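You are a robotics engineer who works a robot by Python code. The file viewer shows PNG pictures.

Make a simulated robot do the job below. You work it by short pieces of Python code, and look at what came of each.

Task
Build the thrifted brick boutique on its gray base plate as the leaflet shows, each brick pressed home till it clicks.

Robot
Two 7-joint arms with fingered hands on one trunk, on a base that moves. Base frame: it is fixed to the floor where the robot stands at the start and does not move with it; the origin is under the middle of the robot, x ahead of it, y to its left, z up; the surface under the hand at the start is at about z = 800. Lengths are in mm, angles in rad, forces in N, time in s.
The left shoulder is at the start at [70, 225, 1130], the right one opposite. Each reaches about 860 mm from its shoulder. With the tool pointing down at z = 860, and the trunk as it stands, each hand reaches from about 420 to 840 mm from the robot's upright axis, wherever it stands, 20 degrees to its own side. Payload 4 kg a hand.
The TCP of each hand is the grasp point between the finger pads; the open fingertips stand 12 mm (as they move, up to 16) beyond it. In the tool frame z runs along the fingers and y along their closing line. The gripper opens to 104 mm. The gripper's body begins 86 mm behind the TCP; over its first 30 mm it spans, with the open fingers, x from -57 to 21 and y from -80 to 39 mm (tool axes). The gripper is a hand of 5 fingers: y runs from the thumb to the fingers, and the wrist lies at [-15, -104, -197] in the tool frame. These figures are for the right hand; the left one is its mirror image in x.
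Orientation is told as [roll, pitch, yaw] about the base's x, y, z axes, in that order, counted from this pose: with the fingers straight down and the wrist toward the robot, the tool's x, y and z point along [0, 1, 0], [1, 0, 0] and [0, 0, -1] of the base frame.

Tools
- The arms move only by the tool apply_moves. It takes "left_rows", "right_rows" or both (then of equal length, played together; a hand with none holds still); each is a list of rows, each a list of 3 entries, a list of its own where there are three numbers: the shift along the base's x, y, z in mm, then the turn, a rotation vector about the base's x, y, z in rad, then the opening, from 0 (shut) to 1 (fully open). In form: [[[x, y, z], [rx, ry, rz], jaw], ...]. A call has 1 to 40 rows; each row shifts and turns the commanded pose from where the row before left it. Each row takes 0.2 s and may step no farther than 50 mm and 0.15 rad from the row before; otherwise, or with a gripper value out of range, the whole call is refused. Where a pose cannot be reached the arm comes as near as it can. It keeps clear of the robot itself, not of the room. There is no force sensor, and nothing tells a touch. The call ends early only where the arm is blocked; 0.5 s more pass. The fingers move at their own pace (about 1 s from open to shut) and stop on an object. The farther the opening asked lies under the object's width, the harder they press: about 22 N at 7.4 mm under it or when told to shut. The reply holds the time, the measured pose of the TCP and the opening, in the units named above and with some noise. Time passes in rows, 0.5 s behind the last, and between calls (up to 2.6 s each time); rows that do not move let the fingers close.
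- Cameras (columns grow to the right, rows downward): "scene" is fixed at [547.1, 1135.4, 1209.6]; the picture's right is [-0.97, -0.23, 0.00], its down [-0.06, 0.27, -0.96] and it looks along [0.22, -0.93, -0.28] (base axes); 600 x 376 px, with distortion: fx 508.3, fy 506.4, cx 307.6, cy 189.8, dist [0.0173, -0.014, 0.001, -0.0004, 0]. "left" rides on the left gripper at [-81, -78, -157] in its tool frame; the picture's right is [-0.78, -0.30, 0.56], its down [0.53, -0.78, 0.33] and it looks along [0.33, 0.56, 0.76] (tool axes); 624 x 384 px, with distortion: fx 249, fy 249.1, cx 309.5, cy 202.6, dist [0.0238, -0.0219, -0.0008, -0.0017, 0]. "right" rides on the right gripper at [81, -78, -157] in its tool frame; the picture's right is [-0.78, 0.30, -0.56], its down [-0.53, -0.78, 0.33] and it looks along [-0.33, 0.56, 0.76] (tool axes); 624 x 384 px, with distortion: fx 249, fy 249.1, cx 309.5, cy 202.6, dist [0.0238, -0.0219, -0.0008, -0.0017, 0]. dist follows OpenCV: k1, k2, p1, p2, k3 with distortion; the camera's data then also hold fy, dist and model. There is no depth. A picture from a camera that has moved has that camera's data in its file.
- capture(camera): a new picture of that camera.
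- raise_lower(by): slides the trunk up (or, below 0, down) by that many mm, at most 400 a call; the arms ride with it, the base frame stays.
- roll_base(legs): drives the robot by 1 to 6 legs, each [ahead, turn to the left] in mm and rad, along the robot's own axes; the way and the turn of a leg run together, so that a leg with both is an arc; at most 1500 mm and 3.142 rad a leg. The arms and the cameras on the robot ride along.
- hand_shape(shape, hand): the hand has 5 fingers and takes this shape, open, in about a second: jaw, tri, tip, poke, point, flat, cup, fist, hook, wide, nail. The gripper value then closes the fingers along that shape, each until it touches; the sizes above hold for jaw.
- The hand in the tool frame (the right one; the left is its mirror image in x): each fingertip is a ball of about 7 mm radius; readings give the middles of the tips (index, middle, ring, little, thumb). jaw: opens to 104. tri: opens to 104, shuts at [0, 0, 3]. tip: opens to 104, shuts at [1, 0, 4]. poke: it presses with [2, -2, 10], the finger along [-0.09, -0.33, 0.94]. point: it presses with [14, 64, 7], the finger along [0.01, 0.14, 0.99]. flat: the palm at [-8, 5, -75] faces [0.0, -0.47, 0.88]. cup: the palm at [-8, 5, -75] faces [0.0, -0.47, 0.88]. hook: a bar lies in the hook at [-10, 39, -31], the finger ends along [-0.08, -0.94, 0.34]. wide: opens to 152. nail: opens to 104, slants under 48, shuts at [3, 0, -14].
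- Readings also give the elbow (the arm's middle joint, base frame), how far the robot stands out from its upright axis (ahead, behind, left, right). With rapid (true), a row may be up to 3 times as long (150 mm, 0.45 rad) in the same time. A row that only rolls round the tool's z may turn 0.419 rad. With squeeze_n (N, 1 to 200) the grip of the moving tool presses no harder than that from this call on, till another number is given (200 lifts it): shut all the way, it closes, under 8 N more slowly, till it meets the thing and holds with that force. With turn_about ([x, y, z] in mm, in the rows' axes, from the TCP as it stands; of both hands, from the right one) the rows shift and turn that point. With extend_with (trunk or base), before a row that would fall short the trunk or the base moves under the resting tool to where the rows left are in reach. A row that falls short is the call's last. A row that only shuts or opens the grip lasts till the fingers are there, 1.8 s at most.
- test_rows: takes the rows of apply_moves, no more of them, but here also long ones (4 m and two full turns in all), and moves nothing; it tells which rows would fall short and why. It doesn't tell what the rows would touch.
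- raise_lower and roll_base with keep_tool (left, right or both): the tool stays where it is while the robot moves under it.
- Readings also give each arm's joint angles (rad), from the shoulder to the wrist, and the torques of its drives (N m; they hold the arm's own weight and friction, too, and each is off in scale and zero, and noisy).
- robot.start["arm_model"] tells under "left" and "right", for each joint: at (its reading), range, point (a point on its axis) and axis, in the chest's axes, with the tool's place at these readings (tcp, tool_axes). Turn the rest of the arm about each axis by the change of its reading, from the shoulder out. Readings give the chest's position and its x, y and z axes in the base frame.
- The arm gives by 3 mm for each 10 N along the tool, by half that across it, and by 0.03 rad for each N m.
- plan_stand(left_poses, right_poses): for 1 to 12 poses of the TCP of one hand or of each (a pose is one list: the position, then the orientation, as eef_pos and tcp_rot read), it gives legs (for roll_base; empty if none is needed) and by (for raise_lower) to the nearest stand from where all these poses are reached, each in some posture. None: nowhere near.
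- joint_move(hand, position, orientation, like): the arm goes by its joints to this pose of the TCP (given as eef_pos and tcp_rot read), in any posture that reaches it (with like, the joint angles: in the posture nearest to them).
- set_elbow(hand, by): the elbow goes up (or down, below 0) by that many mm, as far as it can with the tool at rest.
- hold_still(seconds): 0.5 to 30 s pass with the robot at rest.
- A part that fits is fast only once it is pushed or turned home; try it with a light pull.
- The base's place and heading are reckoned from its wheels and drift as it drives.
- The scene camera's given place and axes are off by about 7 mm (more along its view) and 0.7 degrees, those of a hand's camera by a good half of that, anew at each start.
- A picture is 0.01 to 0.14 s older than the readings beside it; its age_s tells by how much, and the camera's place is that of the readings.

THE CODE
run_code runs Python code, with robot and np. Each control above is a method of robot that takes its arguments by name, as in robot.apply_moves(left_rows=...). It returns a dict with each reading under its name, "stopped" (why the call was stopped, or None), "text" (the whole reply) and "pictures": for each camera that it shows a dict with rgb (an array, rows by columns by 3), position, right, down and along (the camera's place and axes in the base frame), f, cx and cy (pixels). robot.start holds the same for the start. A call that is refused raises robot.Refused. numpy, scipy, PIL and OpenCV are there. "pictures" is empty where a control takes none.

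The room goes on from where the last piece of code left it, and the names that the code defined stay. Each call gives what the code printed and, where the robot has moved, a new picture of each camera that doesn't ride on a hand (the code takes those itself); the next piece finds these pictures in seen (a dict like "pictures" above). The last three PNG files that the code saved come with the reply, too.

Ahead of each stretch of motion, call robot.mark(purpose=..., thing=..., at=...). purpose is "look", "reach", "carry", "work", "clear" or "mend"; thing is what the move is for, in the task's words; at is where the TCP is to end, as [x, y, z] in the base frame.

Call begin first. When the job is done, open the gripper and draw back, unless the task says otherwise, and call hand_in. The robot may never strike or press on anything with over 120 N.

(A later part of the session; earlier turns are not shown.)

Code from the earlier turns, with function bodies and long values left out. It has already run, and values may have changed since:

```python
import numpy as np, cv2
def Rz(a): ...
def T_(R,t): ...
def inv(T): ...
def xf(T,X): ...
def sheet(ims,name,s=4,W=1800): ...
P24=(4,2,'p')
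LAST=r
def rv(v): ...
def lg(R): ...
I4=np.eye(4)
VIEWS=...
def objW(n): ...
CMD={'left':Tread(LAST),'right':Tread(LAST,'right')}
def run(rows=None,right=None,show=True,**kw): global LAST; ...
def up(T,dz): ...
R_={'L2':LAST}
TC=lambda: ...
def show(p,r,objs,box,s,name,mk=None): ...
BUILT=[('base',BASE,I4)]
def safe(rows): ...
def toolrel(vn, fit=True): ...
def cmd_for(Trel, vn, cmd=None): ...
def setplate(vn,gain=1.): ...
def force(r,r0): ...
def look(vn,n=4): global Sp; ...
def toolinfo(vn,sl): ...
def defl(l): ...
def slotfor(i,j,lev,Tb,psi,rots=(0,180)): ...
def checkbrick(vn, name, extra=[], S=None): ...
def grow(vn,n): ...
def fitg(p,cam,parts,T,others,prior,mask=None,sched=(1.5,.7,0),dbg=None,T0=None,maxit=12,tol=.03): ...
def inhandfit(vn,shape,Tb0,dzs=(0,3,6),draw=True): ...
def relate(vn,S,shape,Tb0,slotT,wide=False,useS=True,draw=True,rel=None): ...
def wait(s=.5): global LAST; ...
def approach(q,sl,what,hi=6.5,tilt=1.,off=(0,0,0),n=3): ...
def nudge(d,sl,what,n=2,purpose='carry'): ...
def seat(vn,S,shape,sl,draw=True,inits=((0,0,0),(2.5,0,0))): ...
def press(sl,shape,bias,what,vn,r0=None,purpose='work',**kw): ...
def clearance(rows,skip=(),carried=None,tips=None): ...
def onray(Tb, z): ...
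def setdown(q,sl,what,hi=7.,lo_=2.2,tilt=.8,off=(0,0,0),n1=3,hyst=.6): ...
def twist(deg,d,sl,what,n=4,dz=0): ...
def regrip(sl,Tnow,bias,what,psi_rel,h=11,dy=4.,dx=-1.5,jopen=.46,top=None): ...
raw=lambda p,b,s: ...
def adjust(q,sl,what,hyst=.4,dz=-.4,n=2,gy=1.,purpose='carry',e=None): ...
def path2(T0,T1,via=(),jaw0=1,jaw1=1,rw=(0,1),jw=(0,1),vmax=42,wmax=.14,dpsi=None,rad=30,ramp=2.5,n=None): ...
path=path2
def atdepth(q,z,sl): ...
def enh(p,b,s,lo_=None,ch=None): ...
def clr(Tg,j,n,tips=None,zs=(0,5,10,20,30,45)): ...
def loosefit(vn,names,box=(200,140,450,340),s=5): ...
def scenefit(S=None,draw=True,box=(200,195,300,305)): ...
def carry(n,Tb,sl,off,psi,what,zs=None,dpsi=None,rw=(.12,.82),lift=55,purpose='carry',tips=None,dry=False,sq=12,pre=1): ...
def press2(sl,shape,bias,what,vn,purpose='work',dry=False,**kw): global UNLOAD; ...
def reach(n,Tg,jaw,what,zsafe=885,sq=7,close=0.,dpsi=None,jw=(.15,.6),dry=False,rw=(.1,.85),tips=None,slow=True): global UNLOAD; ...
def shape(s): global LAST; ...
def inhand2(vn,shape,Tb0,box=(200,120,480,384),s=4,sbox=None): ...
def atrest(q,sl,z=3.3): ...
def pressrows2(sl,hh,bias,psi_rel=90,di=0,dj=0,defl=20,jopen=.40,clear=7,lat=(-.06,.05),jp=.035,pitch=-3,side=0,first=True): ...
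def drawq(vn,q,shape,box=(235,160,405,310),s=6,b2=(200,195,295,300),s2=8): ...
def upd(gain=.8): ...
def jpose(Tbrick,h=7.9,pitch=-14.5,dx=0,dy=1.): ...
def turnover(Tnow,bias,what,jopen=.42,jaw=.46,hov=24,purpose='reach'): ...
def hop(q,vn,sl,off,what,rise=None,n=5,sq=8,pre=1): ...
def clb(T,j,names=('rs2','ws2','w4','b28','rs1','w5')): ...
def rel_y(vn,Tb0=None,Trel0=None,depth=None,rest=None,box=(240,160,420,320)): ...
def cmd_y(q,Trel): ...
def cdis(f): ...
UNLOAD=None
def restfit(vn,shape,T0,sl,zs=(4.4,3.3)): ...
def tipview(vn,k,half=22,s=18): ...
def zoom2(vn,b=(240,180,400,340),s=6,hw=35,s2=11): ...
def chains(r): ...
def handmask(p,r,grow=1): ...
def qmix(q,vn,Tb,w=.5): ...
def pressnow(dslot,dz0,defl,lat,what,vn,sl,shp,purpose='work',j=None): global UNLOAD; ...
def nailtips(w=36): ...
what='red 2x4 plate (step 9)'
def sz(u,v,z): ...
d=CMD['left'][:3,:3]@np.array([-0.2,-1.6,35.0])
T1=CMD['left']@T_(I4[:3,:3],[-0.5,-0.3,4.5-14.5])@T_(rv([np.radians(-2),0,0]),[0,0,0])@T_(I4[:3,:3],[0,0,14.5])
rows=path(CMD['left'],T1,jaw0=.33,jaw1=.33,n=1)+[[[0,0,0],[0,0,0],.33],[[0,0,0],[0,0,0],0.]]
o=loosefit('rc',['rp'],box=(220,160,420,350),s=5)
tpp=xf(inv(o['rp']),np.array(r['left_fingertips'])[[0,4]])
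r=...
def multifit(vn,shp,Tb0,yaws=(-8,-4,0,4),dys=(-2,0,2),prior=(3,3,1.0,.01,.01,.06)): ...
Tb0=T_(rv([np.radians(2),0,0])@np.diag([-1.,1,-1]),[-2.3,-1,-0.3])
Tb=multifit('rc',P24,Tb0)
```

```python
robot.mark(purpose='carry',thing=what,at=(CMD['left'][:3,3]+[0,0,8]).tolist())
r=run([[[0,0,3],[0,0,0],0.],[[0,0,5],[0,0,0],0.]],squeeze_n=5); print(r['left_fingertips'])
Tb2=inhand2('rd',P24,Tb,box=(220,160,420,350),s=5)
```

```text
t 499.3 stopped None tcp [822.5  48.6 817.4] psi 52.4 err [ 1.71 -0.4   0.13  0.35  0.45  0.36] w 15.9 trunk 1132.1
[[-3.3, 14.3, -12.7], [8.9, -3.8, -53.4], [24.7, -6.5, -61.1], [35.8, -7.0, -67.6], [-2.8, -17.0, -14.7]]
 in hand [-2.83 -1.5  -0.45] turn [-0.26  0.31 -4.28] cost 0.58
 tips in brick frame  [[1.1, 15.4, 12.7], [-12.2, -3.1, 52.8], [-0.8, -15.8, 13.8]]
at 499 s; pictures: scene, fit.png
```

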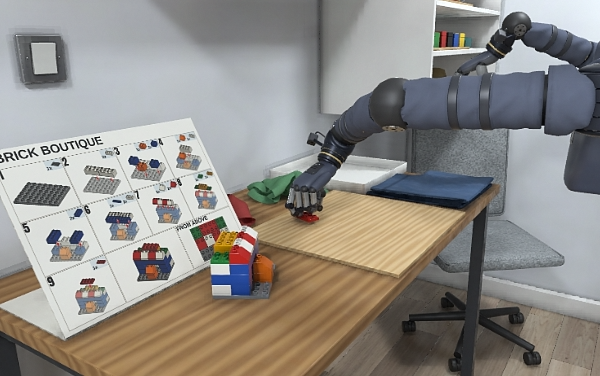

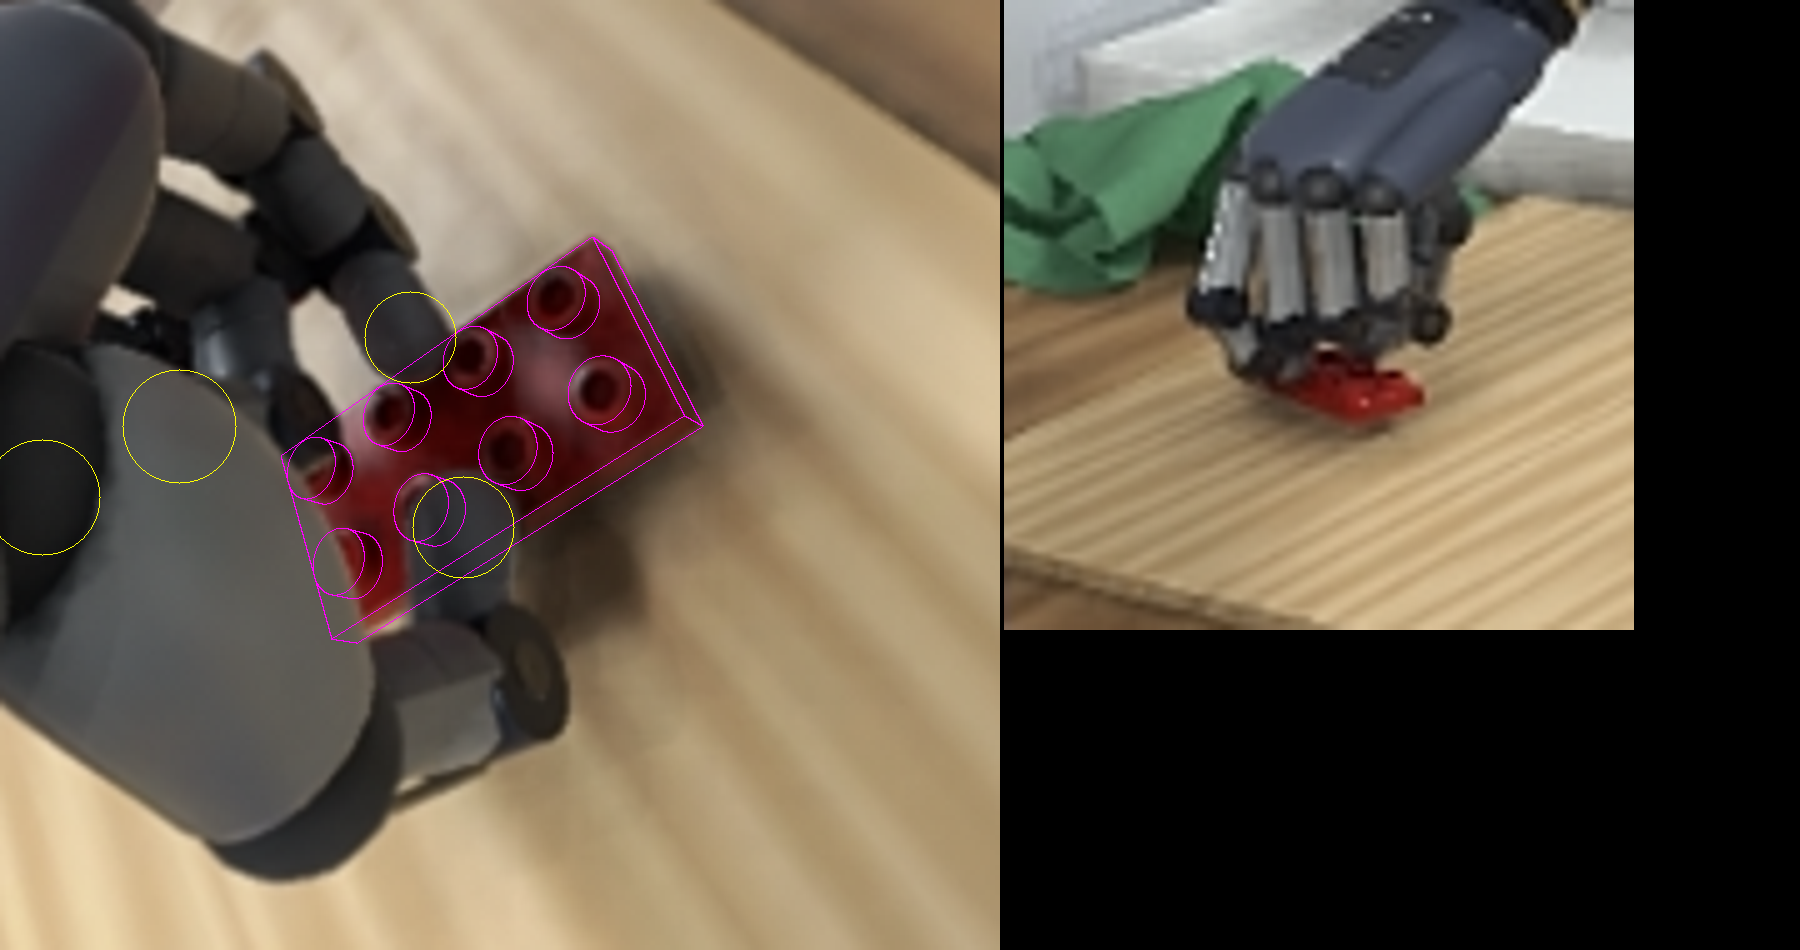

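```python
Tb=Tb2
Tslot=slotfor(4,5,4,Tb,12); print(Tslot.round(1)[:3])
BIAS=np.array([1.5,2.0,.5])
carry('rp',Tb,Tslot,[0,1,11.5],12,what,pre=0,sq=5,vmax=24,zs=932,dry=True)
carry('rp',Tb,Tslot,[0,1,11.5],12,what,pre=0,sq=5,vmax=24,zs=932)
look('re')
q=relate('re',Sp,P24,Tb,Tslot); toolinfo('re',Tslot)
D=inv(Tslot)@toolrel('re')@Tb; print('by Tb',D[:3,3].round(2),np.degrees(lg(D[:3,:3])).round(2))
```

```text
[[ 1.   0.   0.   0. ]
 [ 0.   1.   0.  31.8]
 [ 0.   0.   1.  82.7]]
 hover psi 9.5
 clearance {'leaflet': 76.9, 'built ws2': 6.6, 'built rs1': 6.9, 'built rs2': 6.8, 'built ws1': 6.6, 'built y': 6.6}
 hover psi 9.5
 clearance {'leaflet': 76.9, 'built ws2': 6.6, 'built rs1': 6.9, 'built rs2': 6.8, 'built ws1': 6.6, 'built y': 6.6}
t 504.4 stopped None tcp [887.  375.9 894.6] psi 10.2 err [ 2.57  0.71 -0.1   0.48  0.04  0.68] w 15.9 trunk 1128.1
24 rows; tips [[-3.3, 14.3, -12.7], [8.9, -3.8, -53.4], [24.7, -6.5, -61.1], [35.8, -7.0, -67.6], [-2.8, -17.0, -14.7]]
 hand cam: [-0.99  3.08 10.76 -0.05 -0.43 -0.08] cost 0.38 structure cost 0.36 it 1
 scene   : [-0.89  2.6  11.88  0.03 -0.13 -0.76] cost 1.15 n 393
 fused   : [-0.58  2.62 11.62 -0.07 -0.39 -0.15] sd [0.18 0.19 0.29] | in hand [-3.39 -1.45 -0.92] | plate [ 1.82 -0.88 -0.42  0.08]
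 tool [-3.92  4.23 10.75] minus cmd [2.8  3.48 0.17]
by Tb [-1.15  2.61 11.14] [0.33 0.43 0.55]
at 504 s; pictures: scene, fit.png
```

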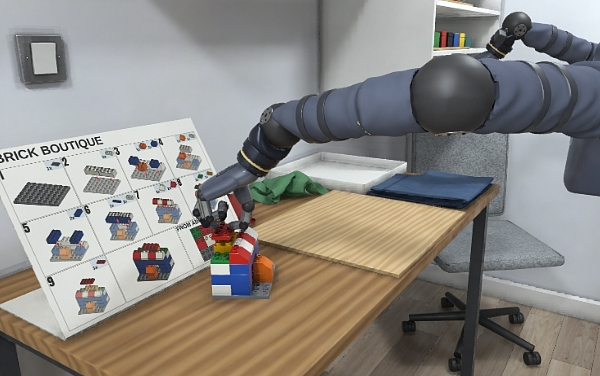

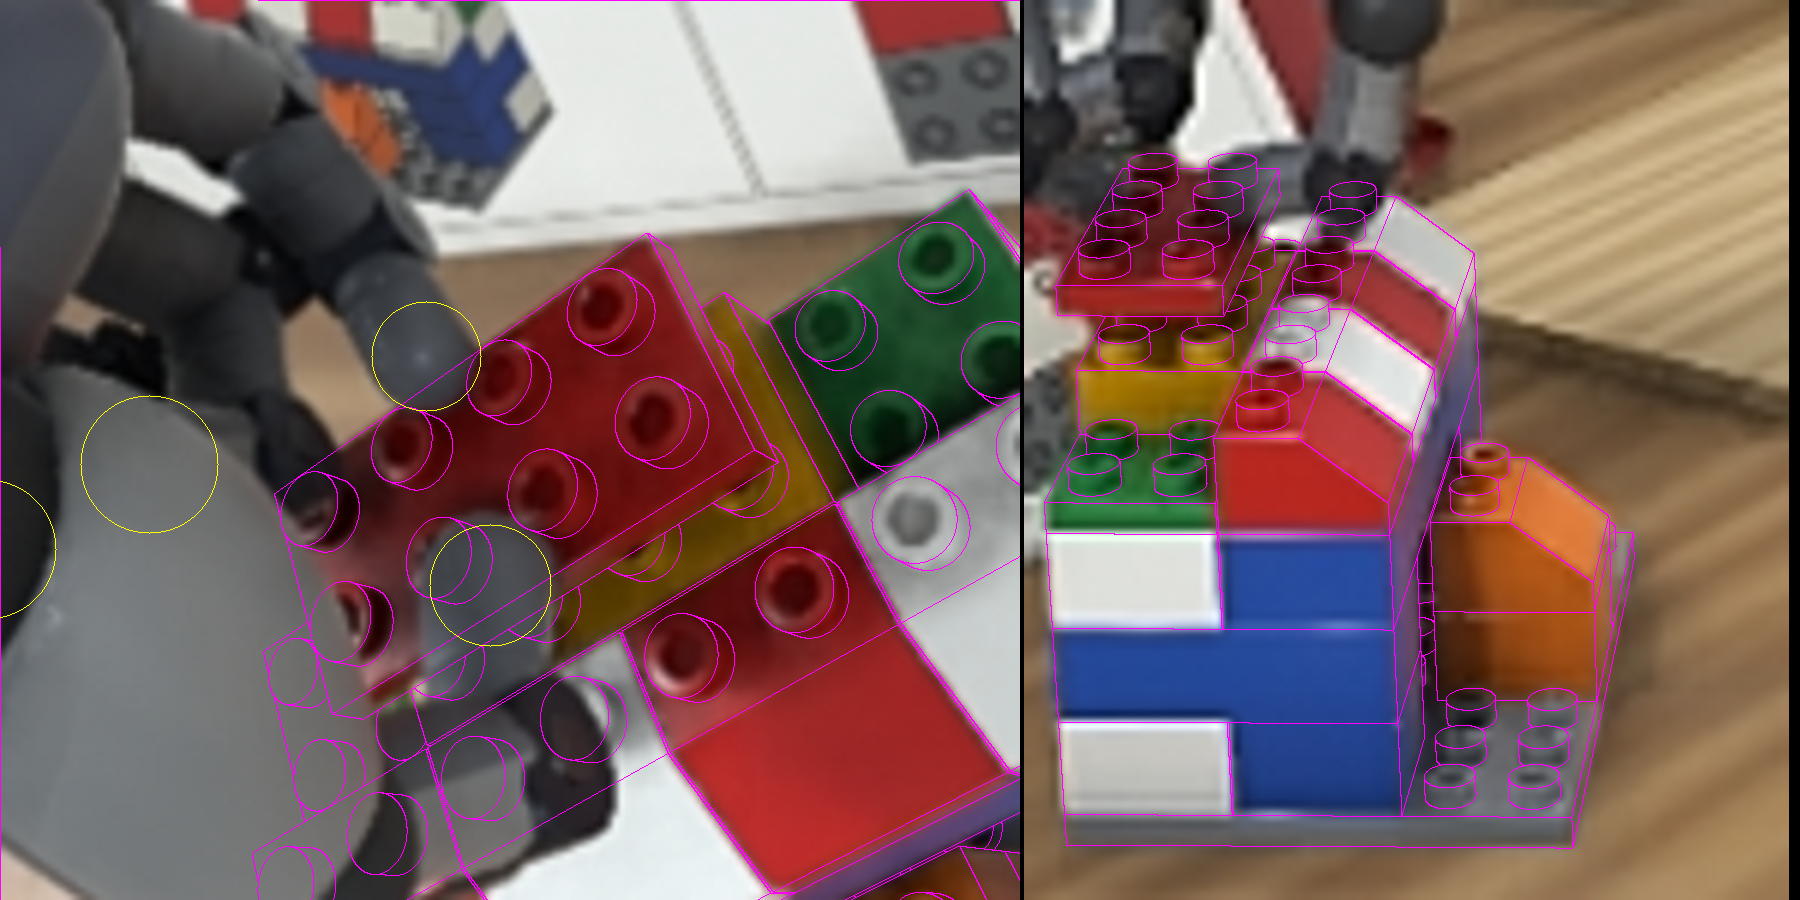

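```python
adjust(q,Tslot,what,hyst=.15,dz=-6.2,n=4,e=np.array([-.75,2.7,11.4,0,0,-.1]))
look('rf')
q=relate('rf',Sp,P24,q['Tb'],Tslot); toolinfo('rf',Tslot)
```

```text
t 505.5 stopped None tcp [884.9 375.4 888.2] psi 10.2 err [ 3.08  1.65 -0.3   0.48  0.05  0.58] w 15.9 trunk 1128.1
 hand cam: [-0.67  0.81  4.7   0.06 -0.41 -0.17] cost 0.35 structure cost 0.37 it 1
 scene   : [-0.57  0.09  5.89  0.27 -0.15 -0.94] cost 1.14 n 393
 fused   : [-0.22  0.28  5.65  0.02 -0.4  -0.27] sd [0.18 0.19 0.29] | in hand [-3.49 -1.53 -0.99] | plate [ 0.51 -0.54 -0.51  0.15]
 tool [-3.64  1.97  4.72] minus cmd [3.26 4.17 0.35]
at 506 s; pictures: scene, fit.png
```

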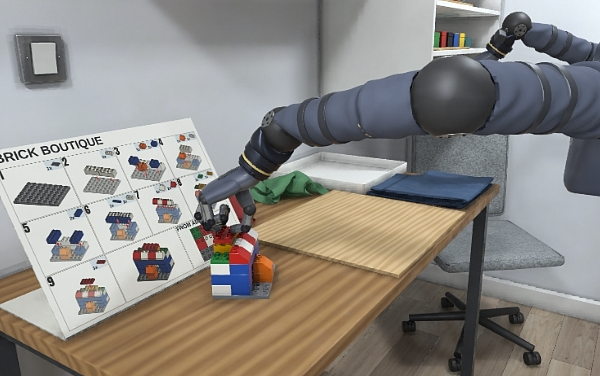

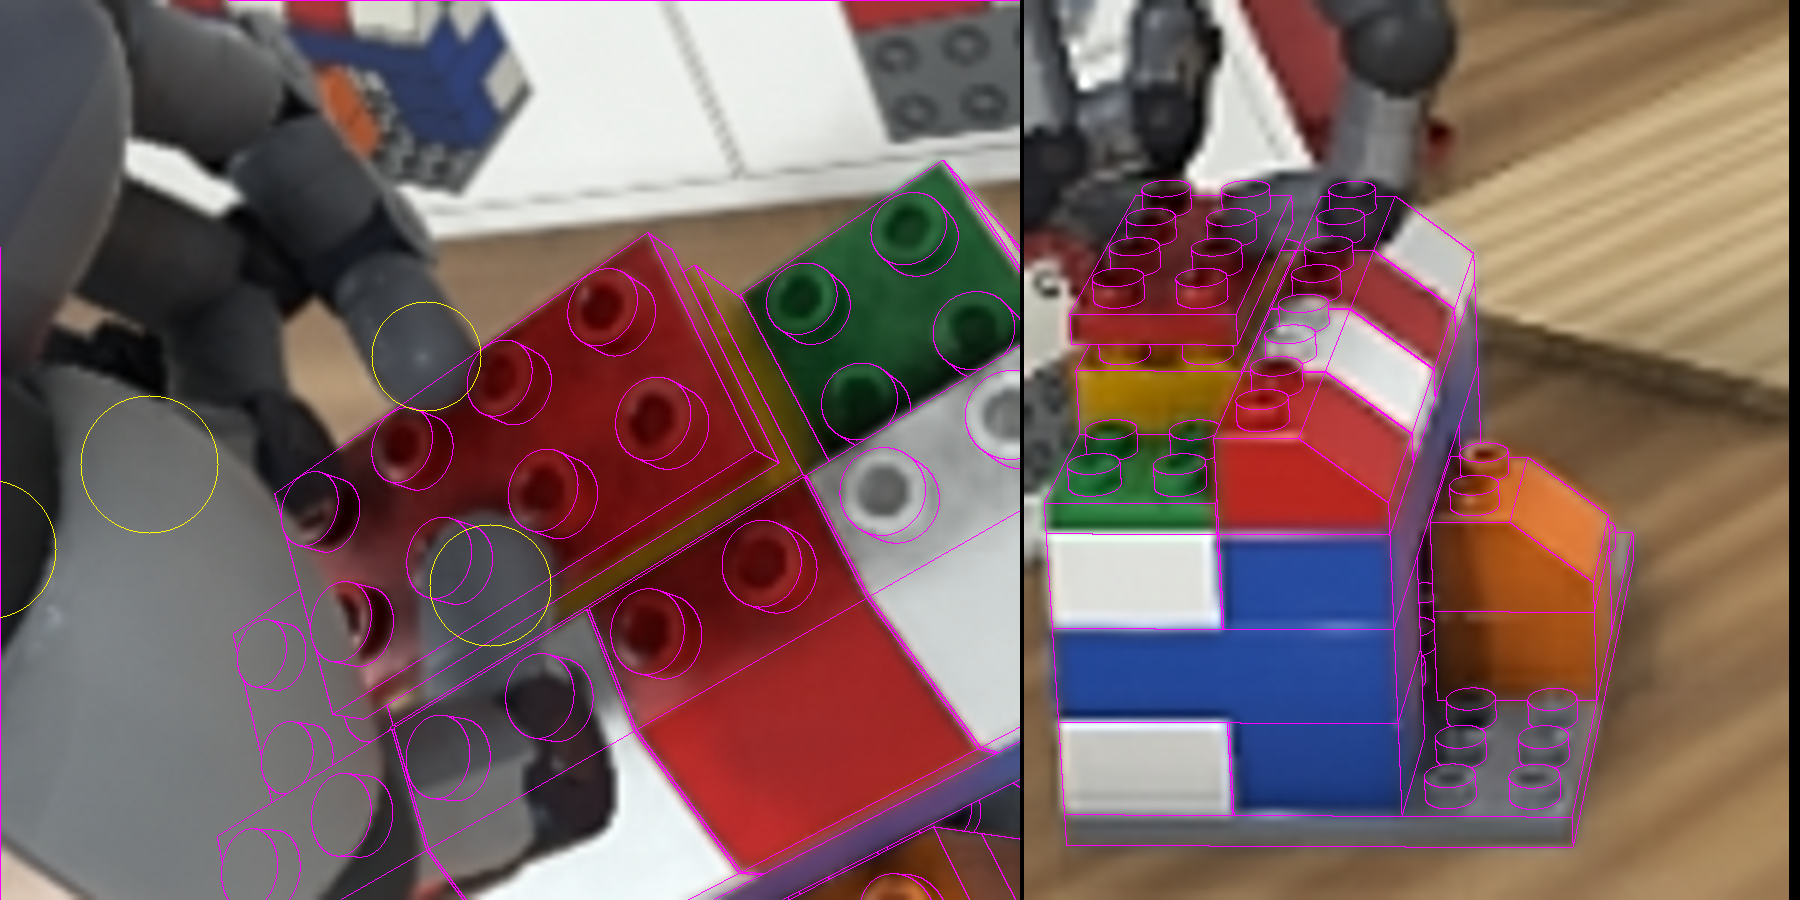

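```python
adjust(q,Tslot,what,hyst=.0,dz=-2.9,n=2,e=np.array([-.35,.42,5.4,0,0,-.2]))
look('rg')
q=relate('rg',Sp,P24,q['Tb'],Tslot); toolinfo('rg',Tslot)
o=restfit('rg',P24,q['T'],Tslot); print(LAST['left_fingertips'])
```

```text
t 506.1 stopped None tcp [883.9 375.6 885.2] psi 10.2 err [ 2.43  2.28 -0.4   0.39 -0.09  0.38] w 16.1 trunk 1128.1
 hand cam: [-0.27 -0.08  3.6  -0.28 -0.12  0.17] cost 0.31 structure cost 0.36 it 0
 scene   : [-0.14 -0.13  5.02  0.48  1.71 -0.07] cost 1.45 n 371
 fused   : [ 0.11 -0.52  4.47 -0.25  0.25  0.2 ] sd [0.2  0.22 0.34] | in hand [-3.63 -1.7  -1.45] | plate [ 1.77 -1.94 -0.11  0.12]
 tool [-3.46  1.37  3.09] minus cmd [3.06 4.3  1.61]
rg z 4.4 [ 0.   -0.54  4.4  -0.   -0.    0.22] cost 0.303 2633
rg z 3.3 [-0.42  0.13  3.3  -0.   -0.    0.2 ] cost 0.305 2613
[[-3.3, 14.3, -12.7], [8.9, -3.8, -53.4], [24.7, -6.5, -61.1], [35.8, -7.0, -67.6], [-2.8, -17.0, -14.7]]
at 506 s; pictures: scene, fit.png
```

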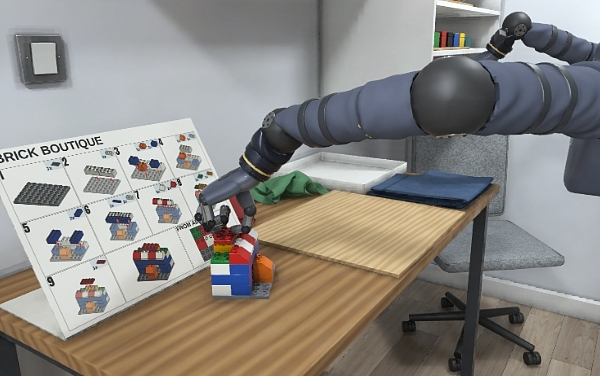

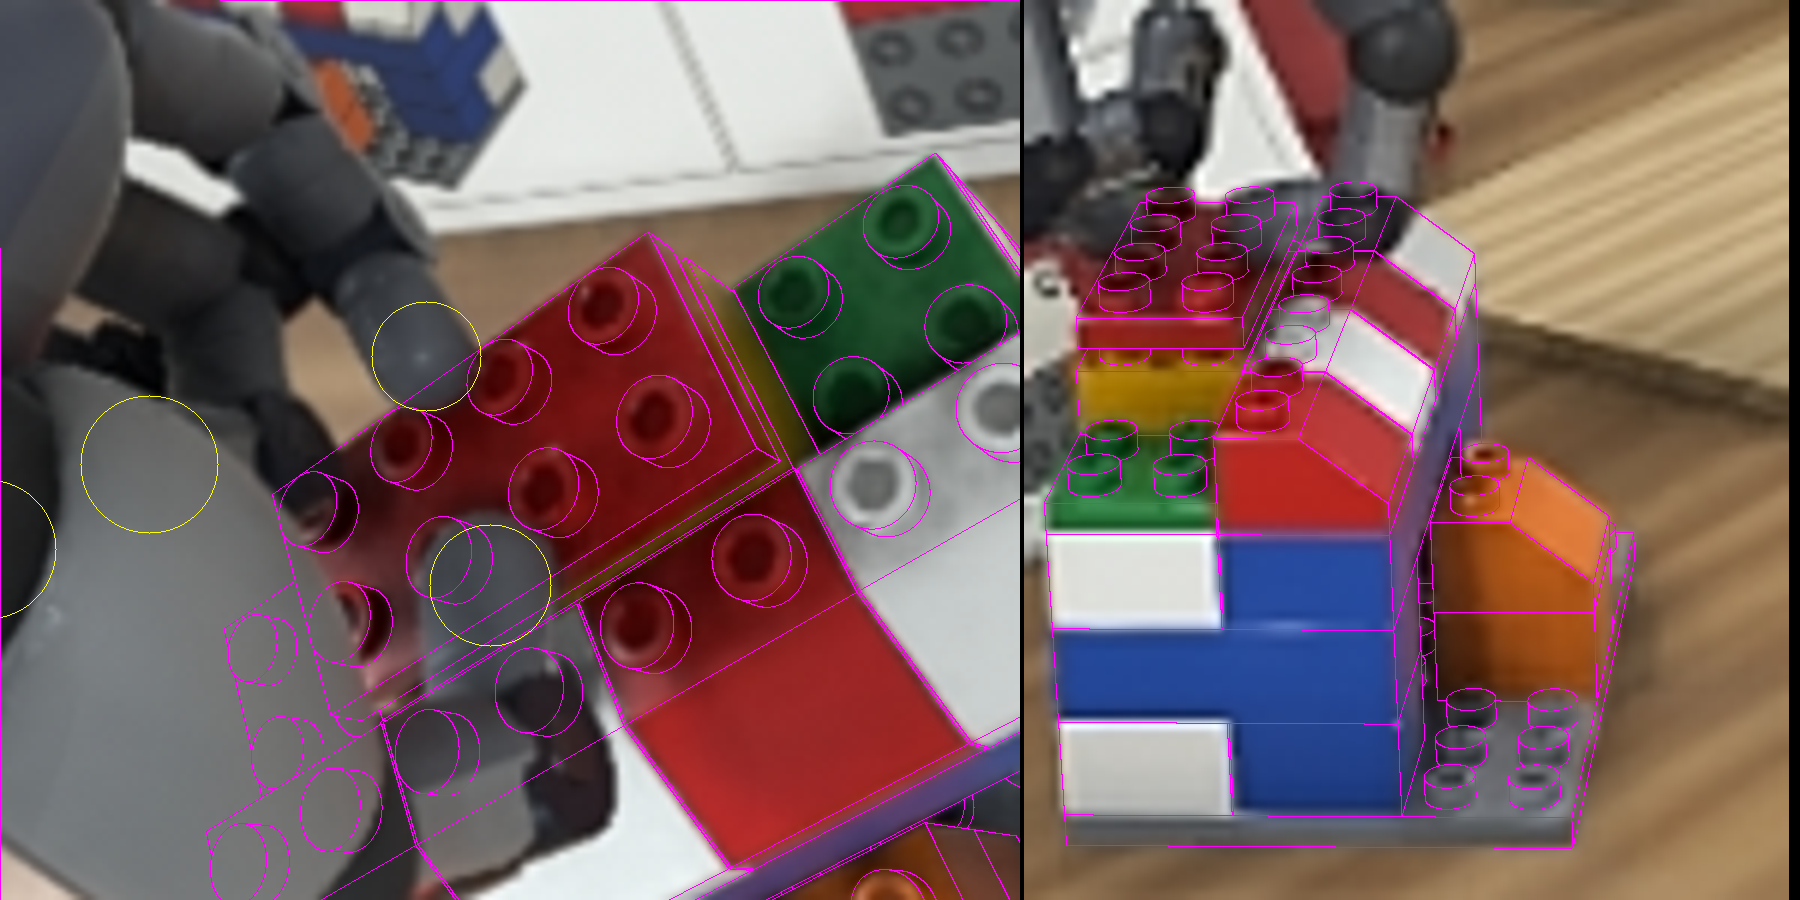

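```python
Tt=toolrel('rg')
Tr=T_(Tt[:3,:3],Tslot[:3,3]+[-2.9,1.6,13.0])
T1=cmd_for(Tr,'rg')
rows=[[[0,0,0.5],[0,0,0],.22]]+path(up(CMD['left'],.5),up(CMD['left'],4),jaw0=.22,jaw1=.22,n=1)+path(up(CMD['left'],4),T1,jaw0=.22,jaw1=.22,n=2)
safe(rows); robot.mark(purpose='reach',thing=what,at=T1[:3,3].tolist()); r=run(rows,squeeze_n=12)
look('rh')
q=relate('rh',Sp,P24,None,Tslot,rel=[up(Tslot,3.3)]); toolinfo('rh',Tslot)
o=restfit('rh',P24,q['T'],Tslot)
print('tips slot',xf(inv(Tslot)@toolrel('rh'),np.array(LAST['left_fingertips'])[[0,4]]).round(1).tolist())
```

```text
t 507.8 stopped None tcp [885.6 375.3 895.9] psi 10.2 err [3.78 2.48 0.38 0.48 0.05 0.38] w 22.7 trunk 1128.1
 hand cam: [-0.34  0.08  3.11 -1.35 -0.01  0.02] cost 0.38 structure cost 0.35 it 1
 scene   : [-0.16 -0.49  4.21 -0.66  2.26 -0.15] cost 1.26 n 480
 fused   : [ 0.09 -0.39  4.08 -1.32  0.3   0.03] sd [0.21 0.23 0.39] | in hand [-2.98 -3.55  7.04] | plate [ 1.91 -1.94  1.45 -0.15]
 tool [-2.75  3.03 11.23] minus cmd [ 4.49  4.45 -0.16]
rh z 4.4 [ 0.25 -0.65  4.4  -0.   -0.    0.27] cost 0.419 2841
rh z 3.3 [-0.23 -0.01  3.3  -0.   -0.    0.17] cost 0.400 2811
tips slot [[-0.2, 21.3, 24.6], [-1.4, -16.8, 25.5]]
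at 508 s; pictures: scene, fit.png
```

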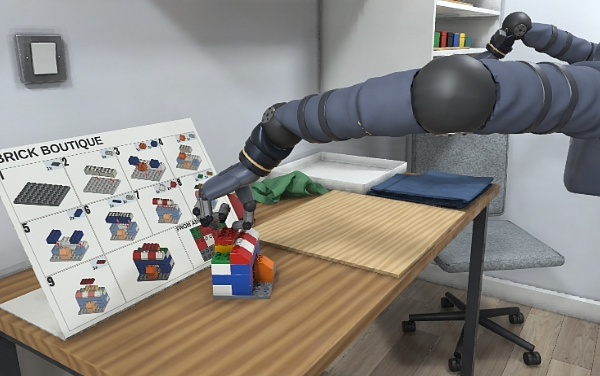

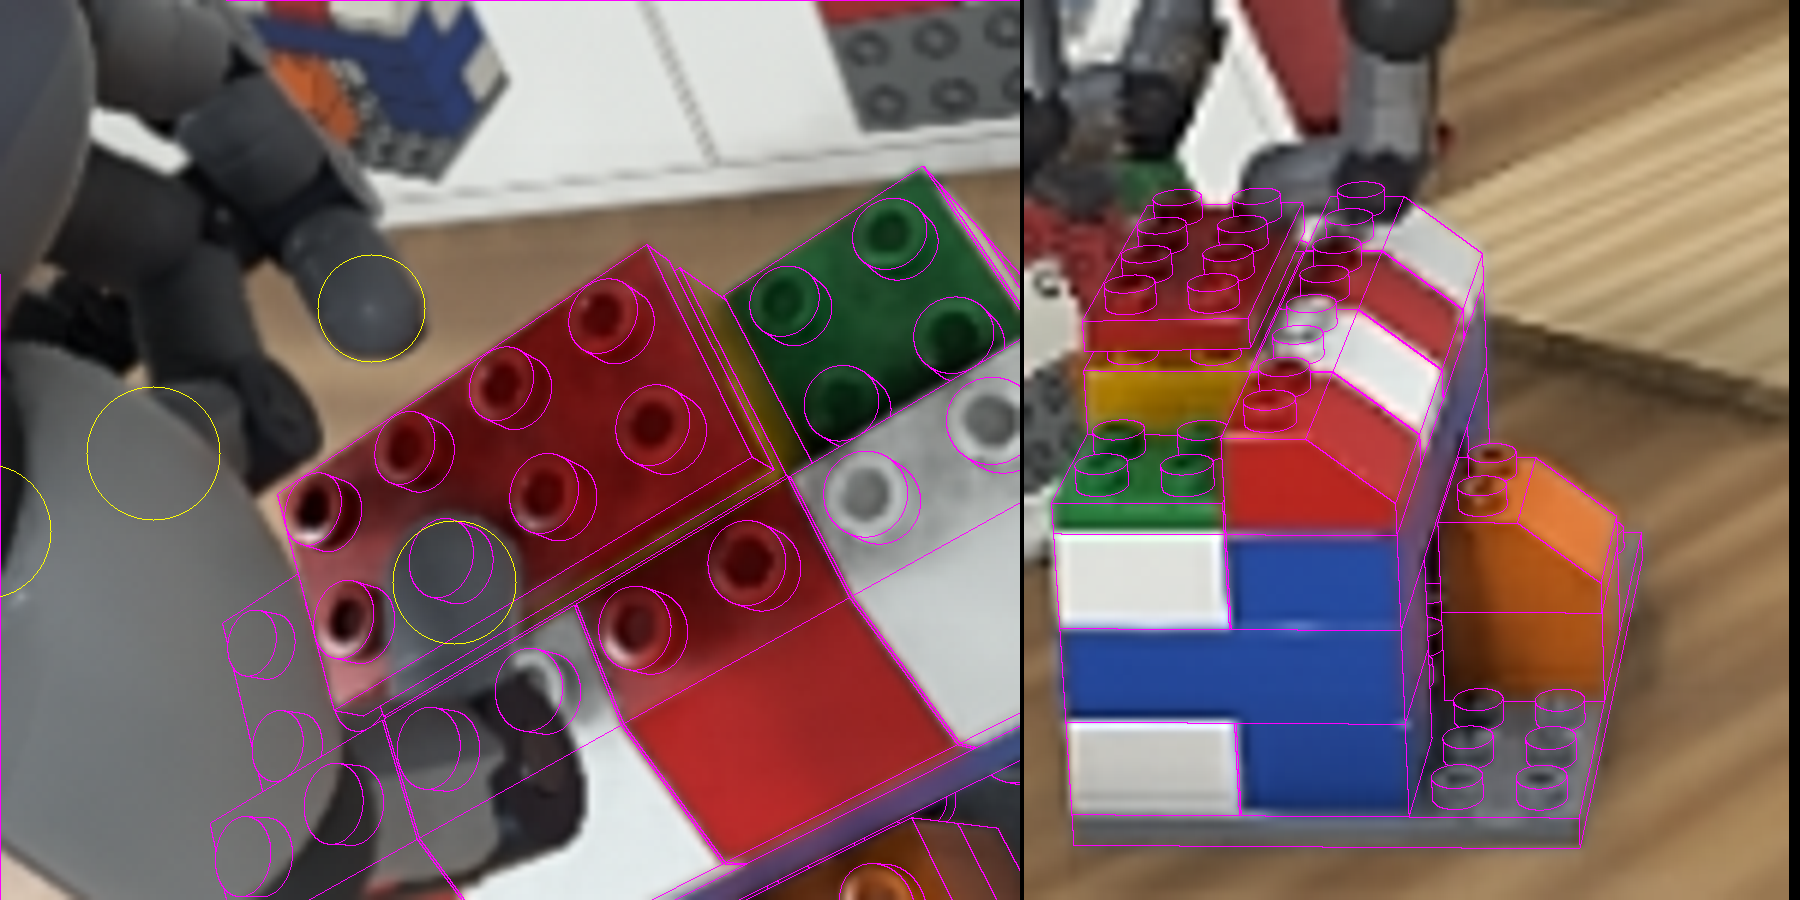

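```python
robot.mark(purpose='work',thing=what,at=CMD['left'][:3,3].tolist())
r=run([[[0,0,0.5],[0,0,0],0.]],squeeze_n=200)
e=pressnow([0,-1.4],2.2,29,(-.08,.05),what,'ri',Tslot,P24)
zoom2('ri',b=(240,170,420,340),s=5)
```

```text
t 509.3 stopped None tcp [883.8 375.5 895.4] psi 10.2 err [ 1.98  2.68 -0.62  0.48  0.05  0.38] w 0.1 trunk 1128.1
t 510.8 stopped None tcp [879.4 373.7 883.8] psi 10.2 err [ 1.27 -0.27 22.98 -0.04 -1.27  0.36] w 0.5 trunk 1131.6
 tips [[-6.1, 4.0, -16.0], [9.5, -2.9, -57.8]] [-1.7, -5.6, -17.3] force [ 1.18  4.28 32.34]
 seat (hand cam): z 0.77 tilt 2.5 0.2 corners [ 0.2   1.55 -0.01  1.35] cost 0.28 n 1987 structure 0.38 plate [ 1.07 -1.8   0.55 -0.25]
 seat (scene)   : z 2.04 tilt 2.5 1.4 n 339
 tool [-2.63 -1.35  0.26] minus cmd [ 3.93  2.26 23.57]
at 511 s; pictures: scene, fit.png, z.png
```

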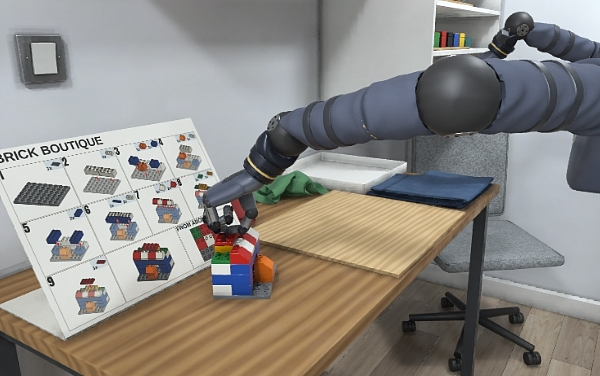

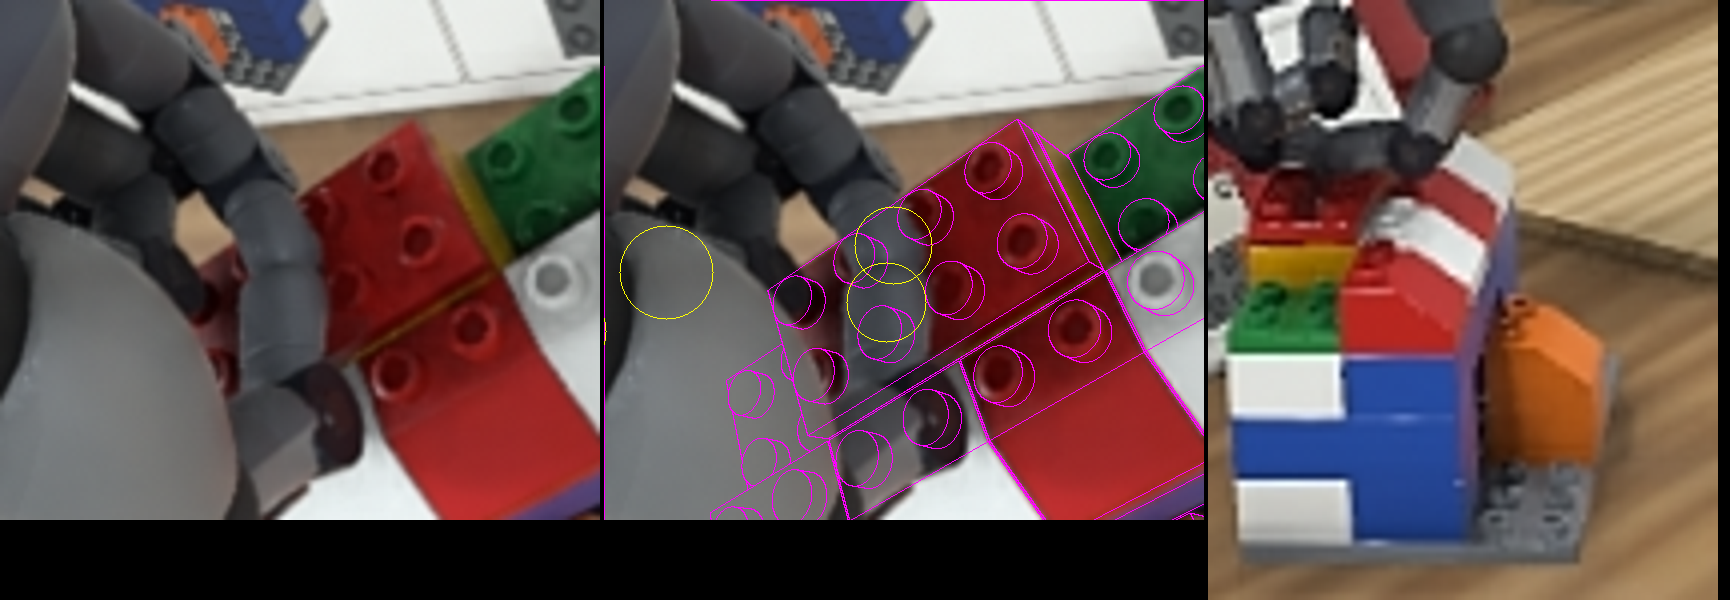

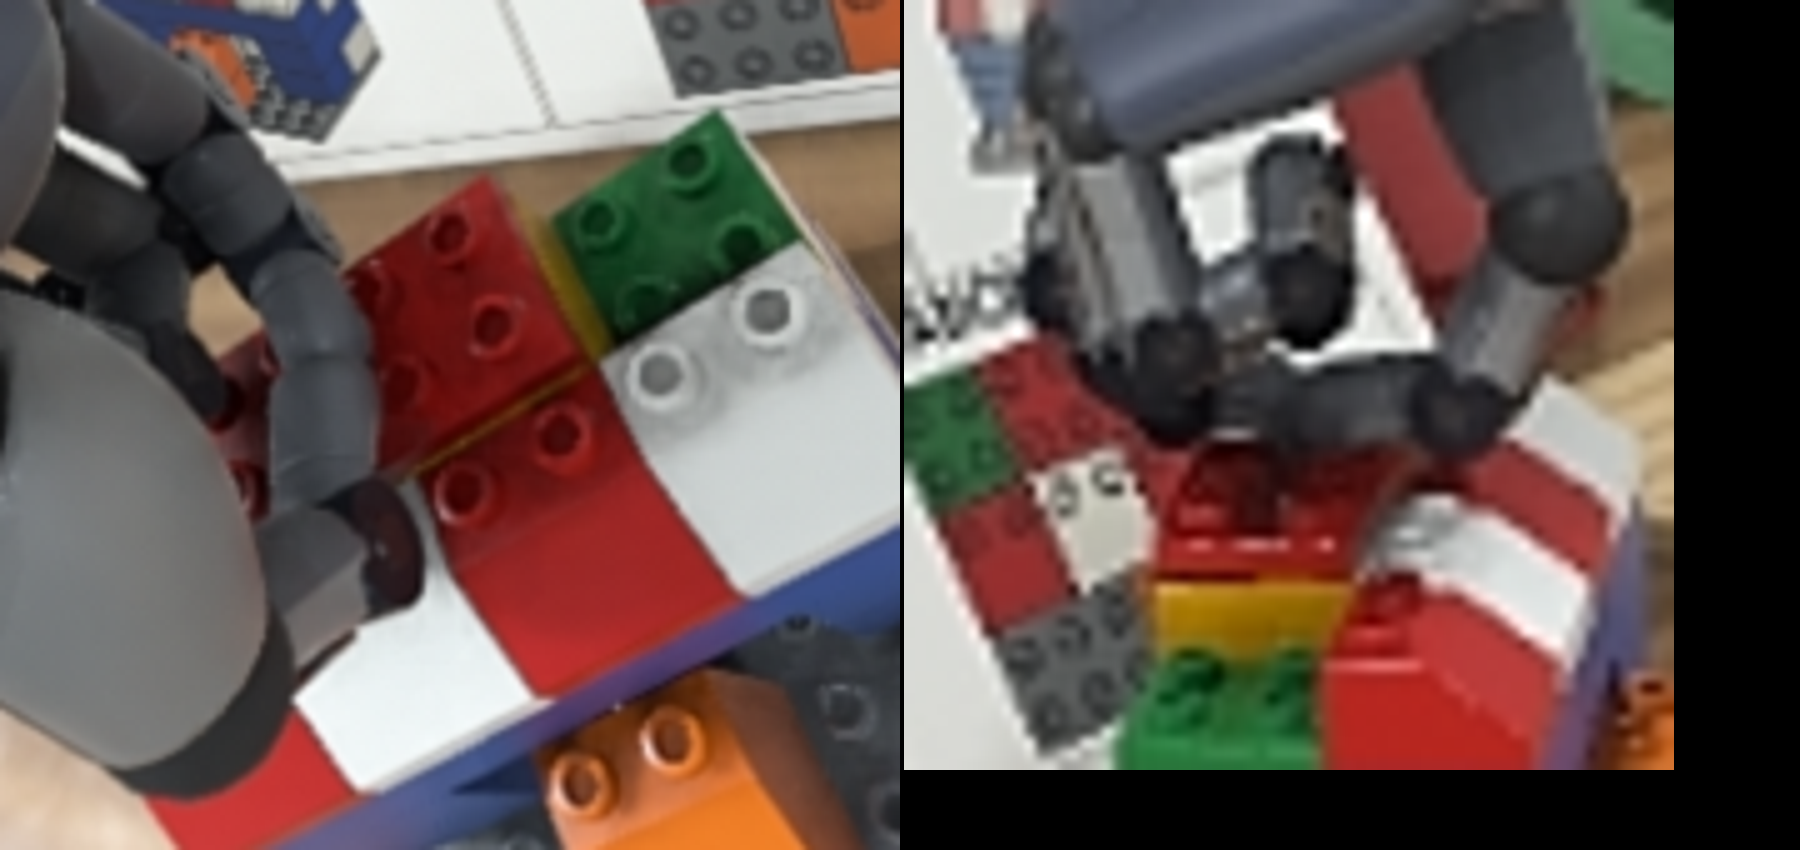

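```python
T0=CMD['left'].copy(); Tu=up(UNLOAD,-2.0)
Tm=Tu.copy(); Tm[:3,3]+=objW('base')[:3,:3]@np.array([-0.5,3.0,0])
Tp=up(Tm,-35.5); Tp[:2,3]+=np.array([0.0,.03])*30
rows=path(T0,Tu,jaw0=0,jaw1=0,n=3)+path(Tu,Tm,jaw0=0,jaw1=0,n=1)+path(Tm,Tp,jaw0=0,jaw1=0,n=5); safe(rows)
print(np.round([r_[0] for r_ in rows],1).tolist())
robot.mark(purpose='work',thing=what,at=Tp[:3,3].tolist())
r0=R_['rh']
r=run(rows,squeeze_n=200); print(' tips',r['left_fingertips'][:2],r['left_fingertips'][4],'force',force(r,r0)[0])
UNLOAD=up(Tm,2)
look('rj'); grow('rj',1); e=seat('rj',Sp,P24,Tslot); toolinfo('rj',Tslot)
zoom2('rj',b=(240,170,420,340),s=5)
```

```text
[[0.7, -0.4, 10.0], [1.0, -0.6, 14.2], [0.7, -0.4, 10.0], [2.8, 1.1, 0.0], [0.0, 0.1, -5.2], [0.0, 0.2, -8.0], [0.0, 0.2, -9.0], [0.0, 0.2, -8.0], [0.0, 0.1, -5.2]]
t 512.9 stopped None tcp [887.3 374.7 884.6] psi 10.4 err [ 4.02  0.16 25.08 -0.29 -1.84  0.52] w 0.4 trunk 1131.6
 tips [[-5.1, 3.4, -15.9], [9.9, -2.7, -59.2]] [-2.2, -6.6, -16.7] force [-0.47  4.27 34.69]
 seat (hand cam): z -0.20 tilt -0.2 0.3 corners [ 0.   -0.12 -0.28 -0.41] cost 0.24 n 2038 structure 0.34 plate [ 2.18 -2.4  -0.39 -0.28]
 seat (scene)   : z 5.75 tilt 1.8 1.7 n 287
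 tool [-2.27  4.53  0.82] minus cmd [ 4.6   2.57 25.43]
at 513 s; pictures: scene, fit.png, z.png
```

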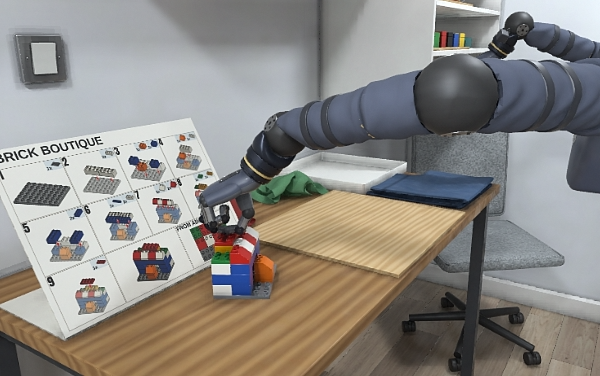

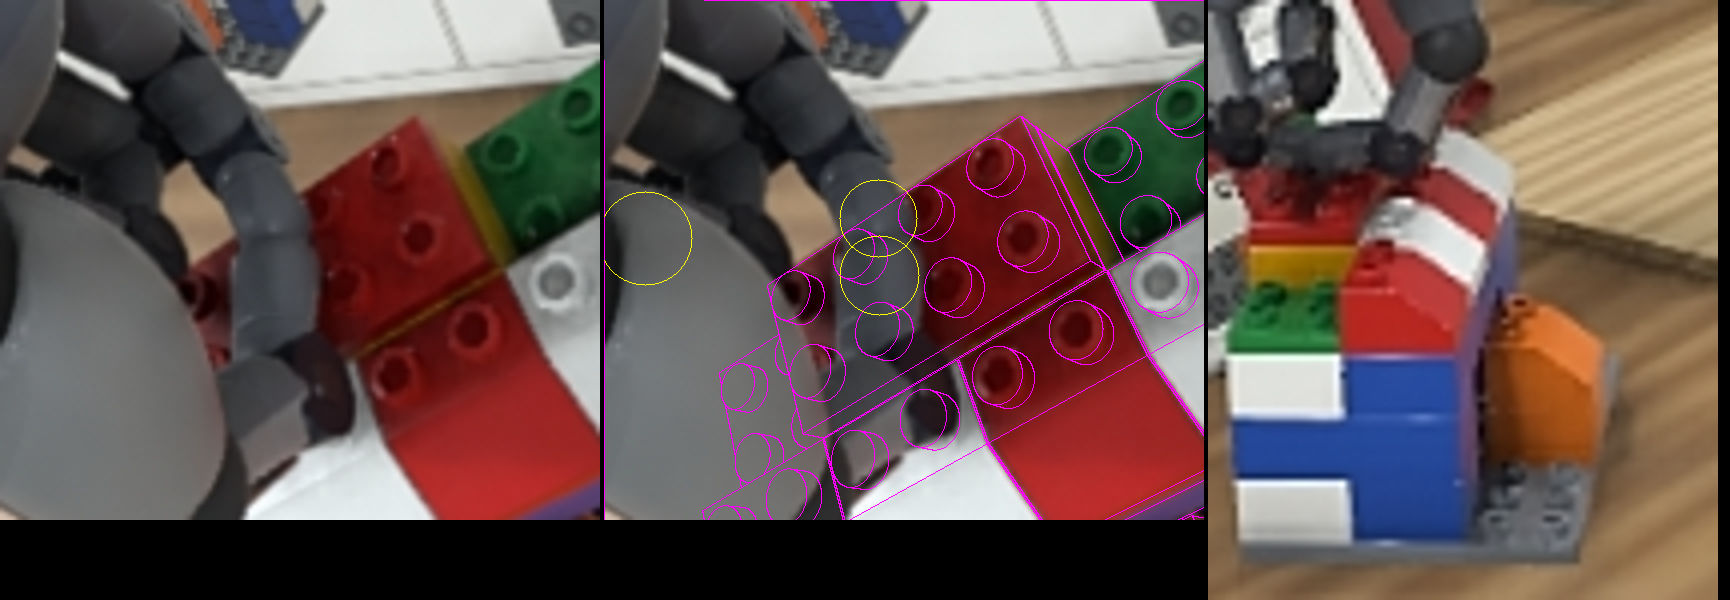

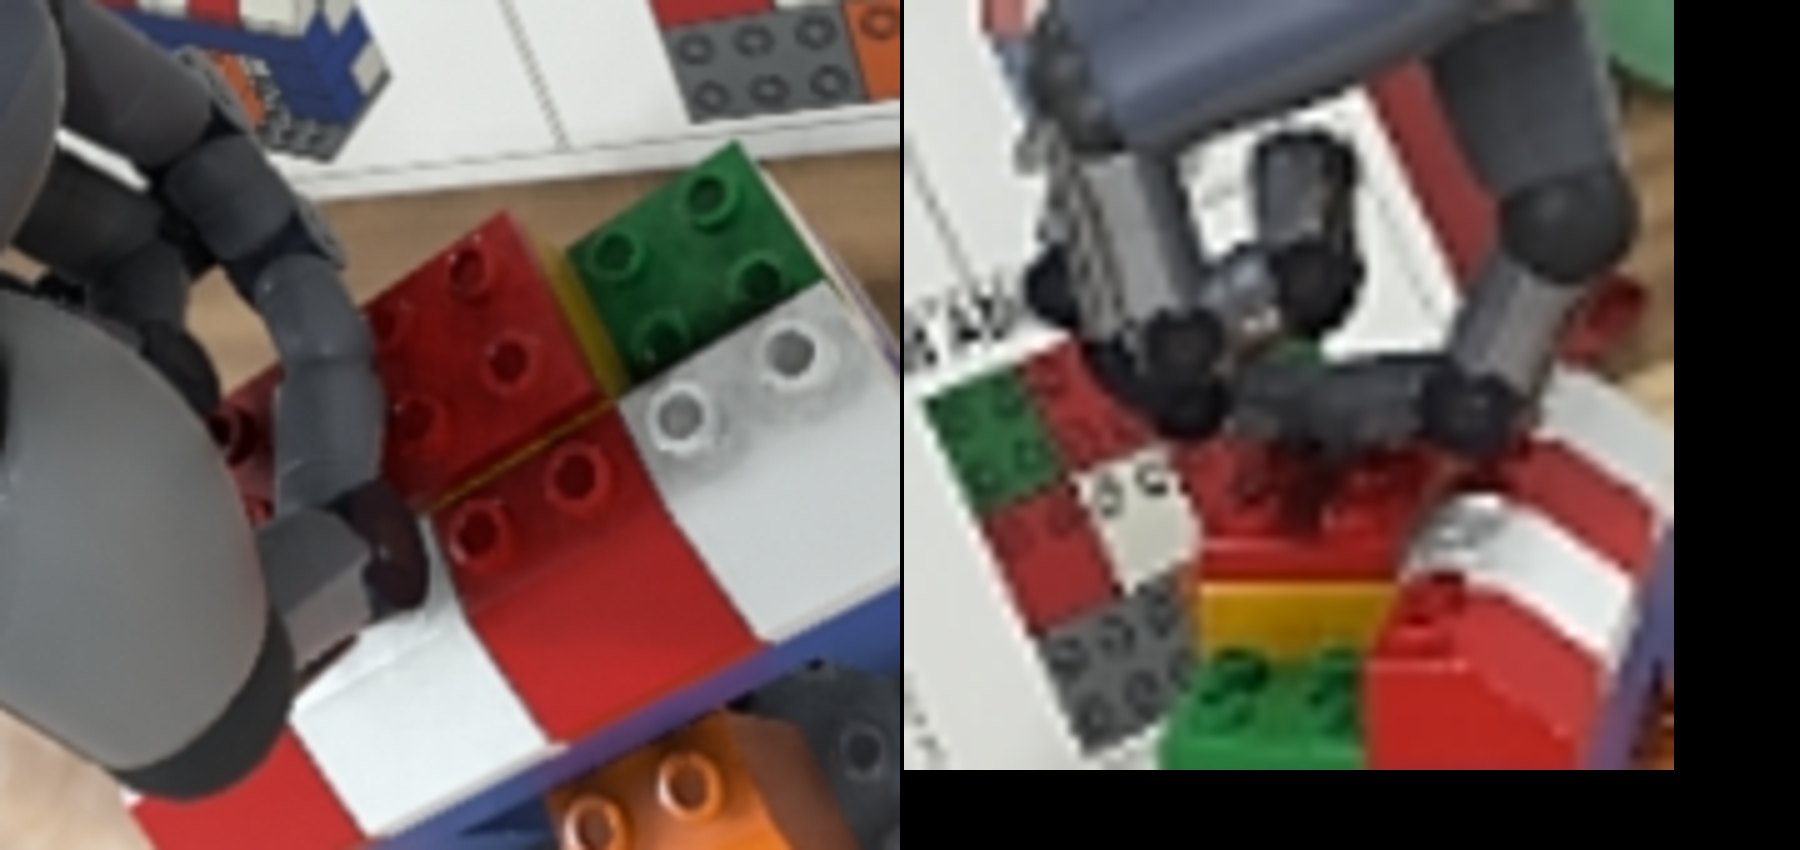

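```python
BUILT.append(('rp',P24,Tslot)); setplate('rj',.6)
T0=CMD['left'].copy()
T1=UNLOAD.copy(); T1[:3,3]+=[-35,-5,52]
rows=path(T0,UNLOAD,jaw0=0,jaw1=0,n=3)+path(UNLOAD,T1,via=[UNLOAD[:3,3]+[0,0,35]],jaw0=0,jaw1=.4,jw=(.4,1),n=5,rad=20)
safe(rows); robot.mark(purpose='clear',thing='brick boutique',at=T1[:3,3].tolist())
r=run(rows); UNLOAD=None
look('f1',n=6)
p=VIEWS['f1']['p']
sheet([raw(p,(240,90,480,330),4),raw(Sp,(200,215,290,305),9)],'z.png',1)
cdis(checkbrick)
```

```text
t 515.0 stopped None tcp [847.9 370.4 947.6] psi 10.2 err [-0.38  1.76 -1.42  0.38 -0.03  0.38] w 38.4 trunk 1132.7
checkbrick (vn, name, extra=[], S=None)
VIEWS vn [] 'p' [] =>p; VIEWS vn [] 'mask' [] =>mk; MEAS vn 'base' [] 'T' [] =>Cs; BUILT n s t L0 =>n, s; =>t, n; name bool(==) ?TRUE s, t =>t; =>s; =>n; 0 [] =>s, t; BUILT n a b L0 =>n, a; =>b, n; name bool(!=) ?TRUE a, b =>rest; =>a; =>n; =>b;
fitg p 'left' rest, Cs s, Cs t @ L1 extra + L0 (1, 1, 1, 0.003, 0.003, 0.01) mk (0, 0, 0) (8) =>m, m; 'T' [] =>Cs;
fitg p 'left' s I4 L1 Cs, t @ rest a b L0 =>a, b; a, Cs b @ =>b; =>a; extra + L0 (0.15, 0.15, 3, 0.05, 0.05, 0.004) mk (0.5, 0, 0, 0, 0) (8) =>m;
m ?FALSE print ' check' name err6 inv Cs (1) m 'T' [] @ t (2) 'n' m 'n' [] (5)
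=>t; =>s; =>n; =>b; =>a; =>n;
=>b; =>a;
at 515 s; pictures: scene, z.png
```

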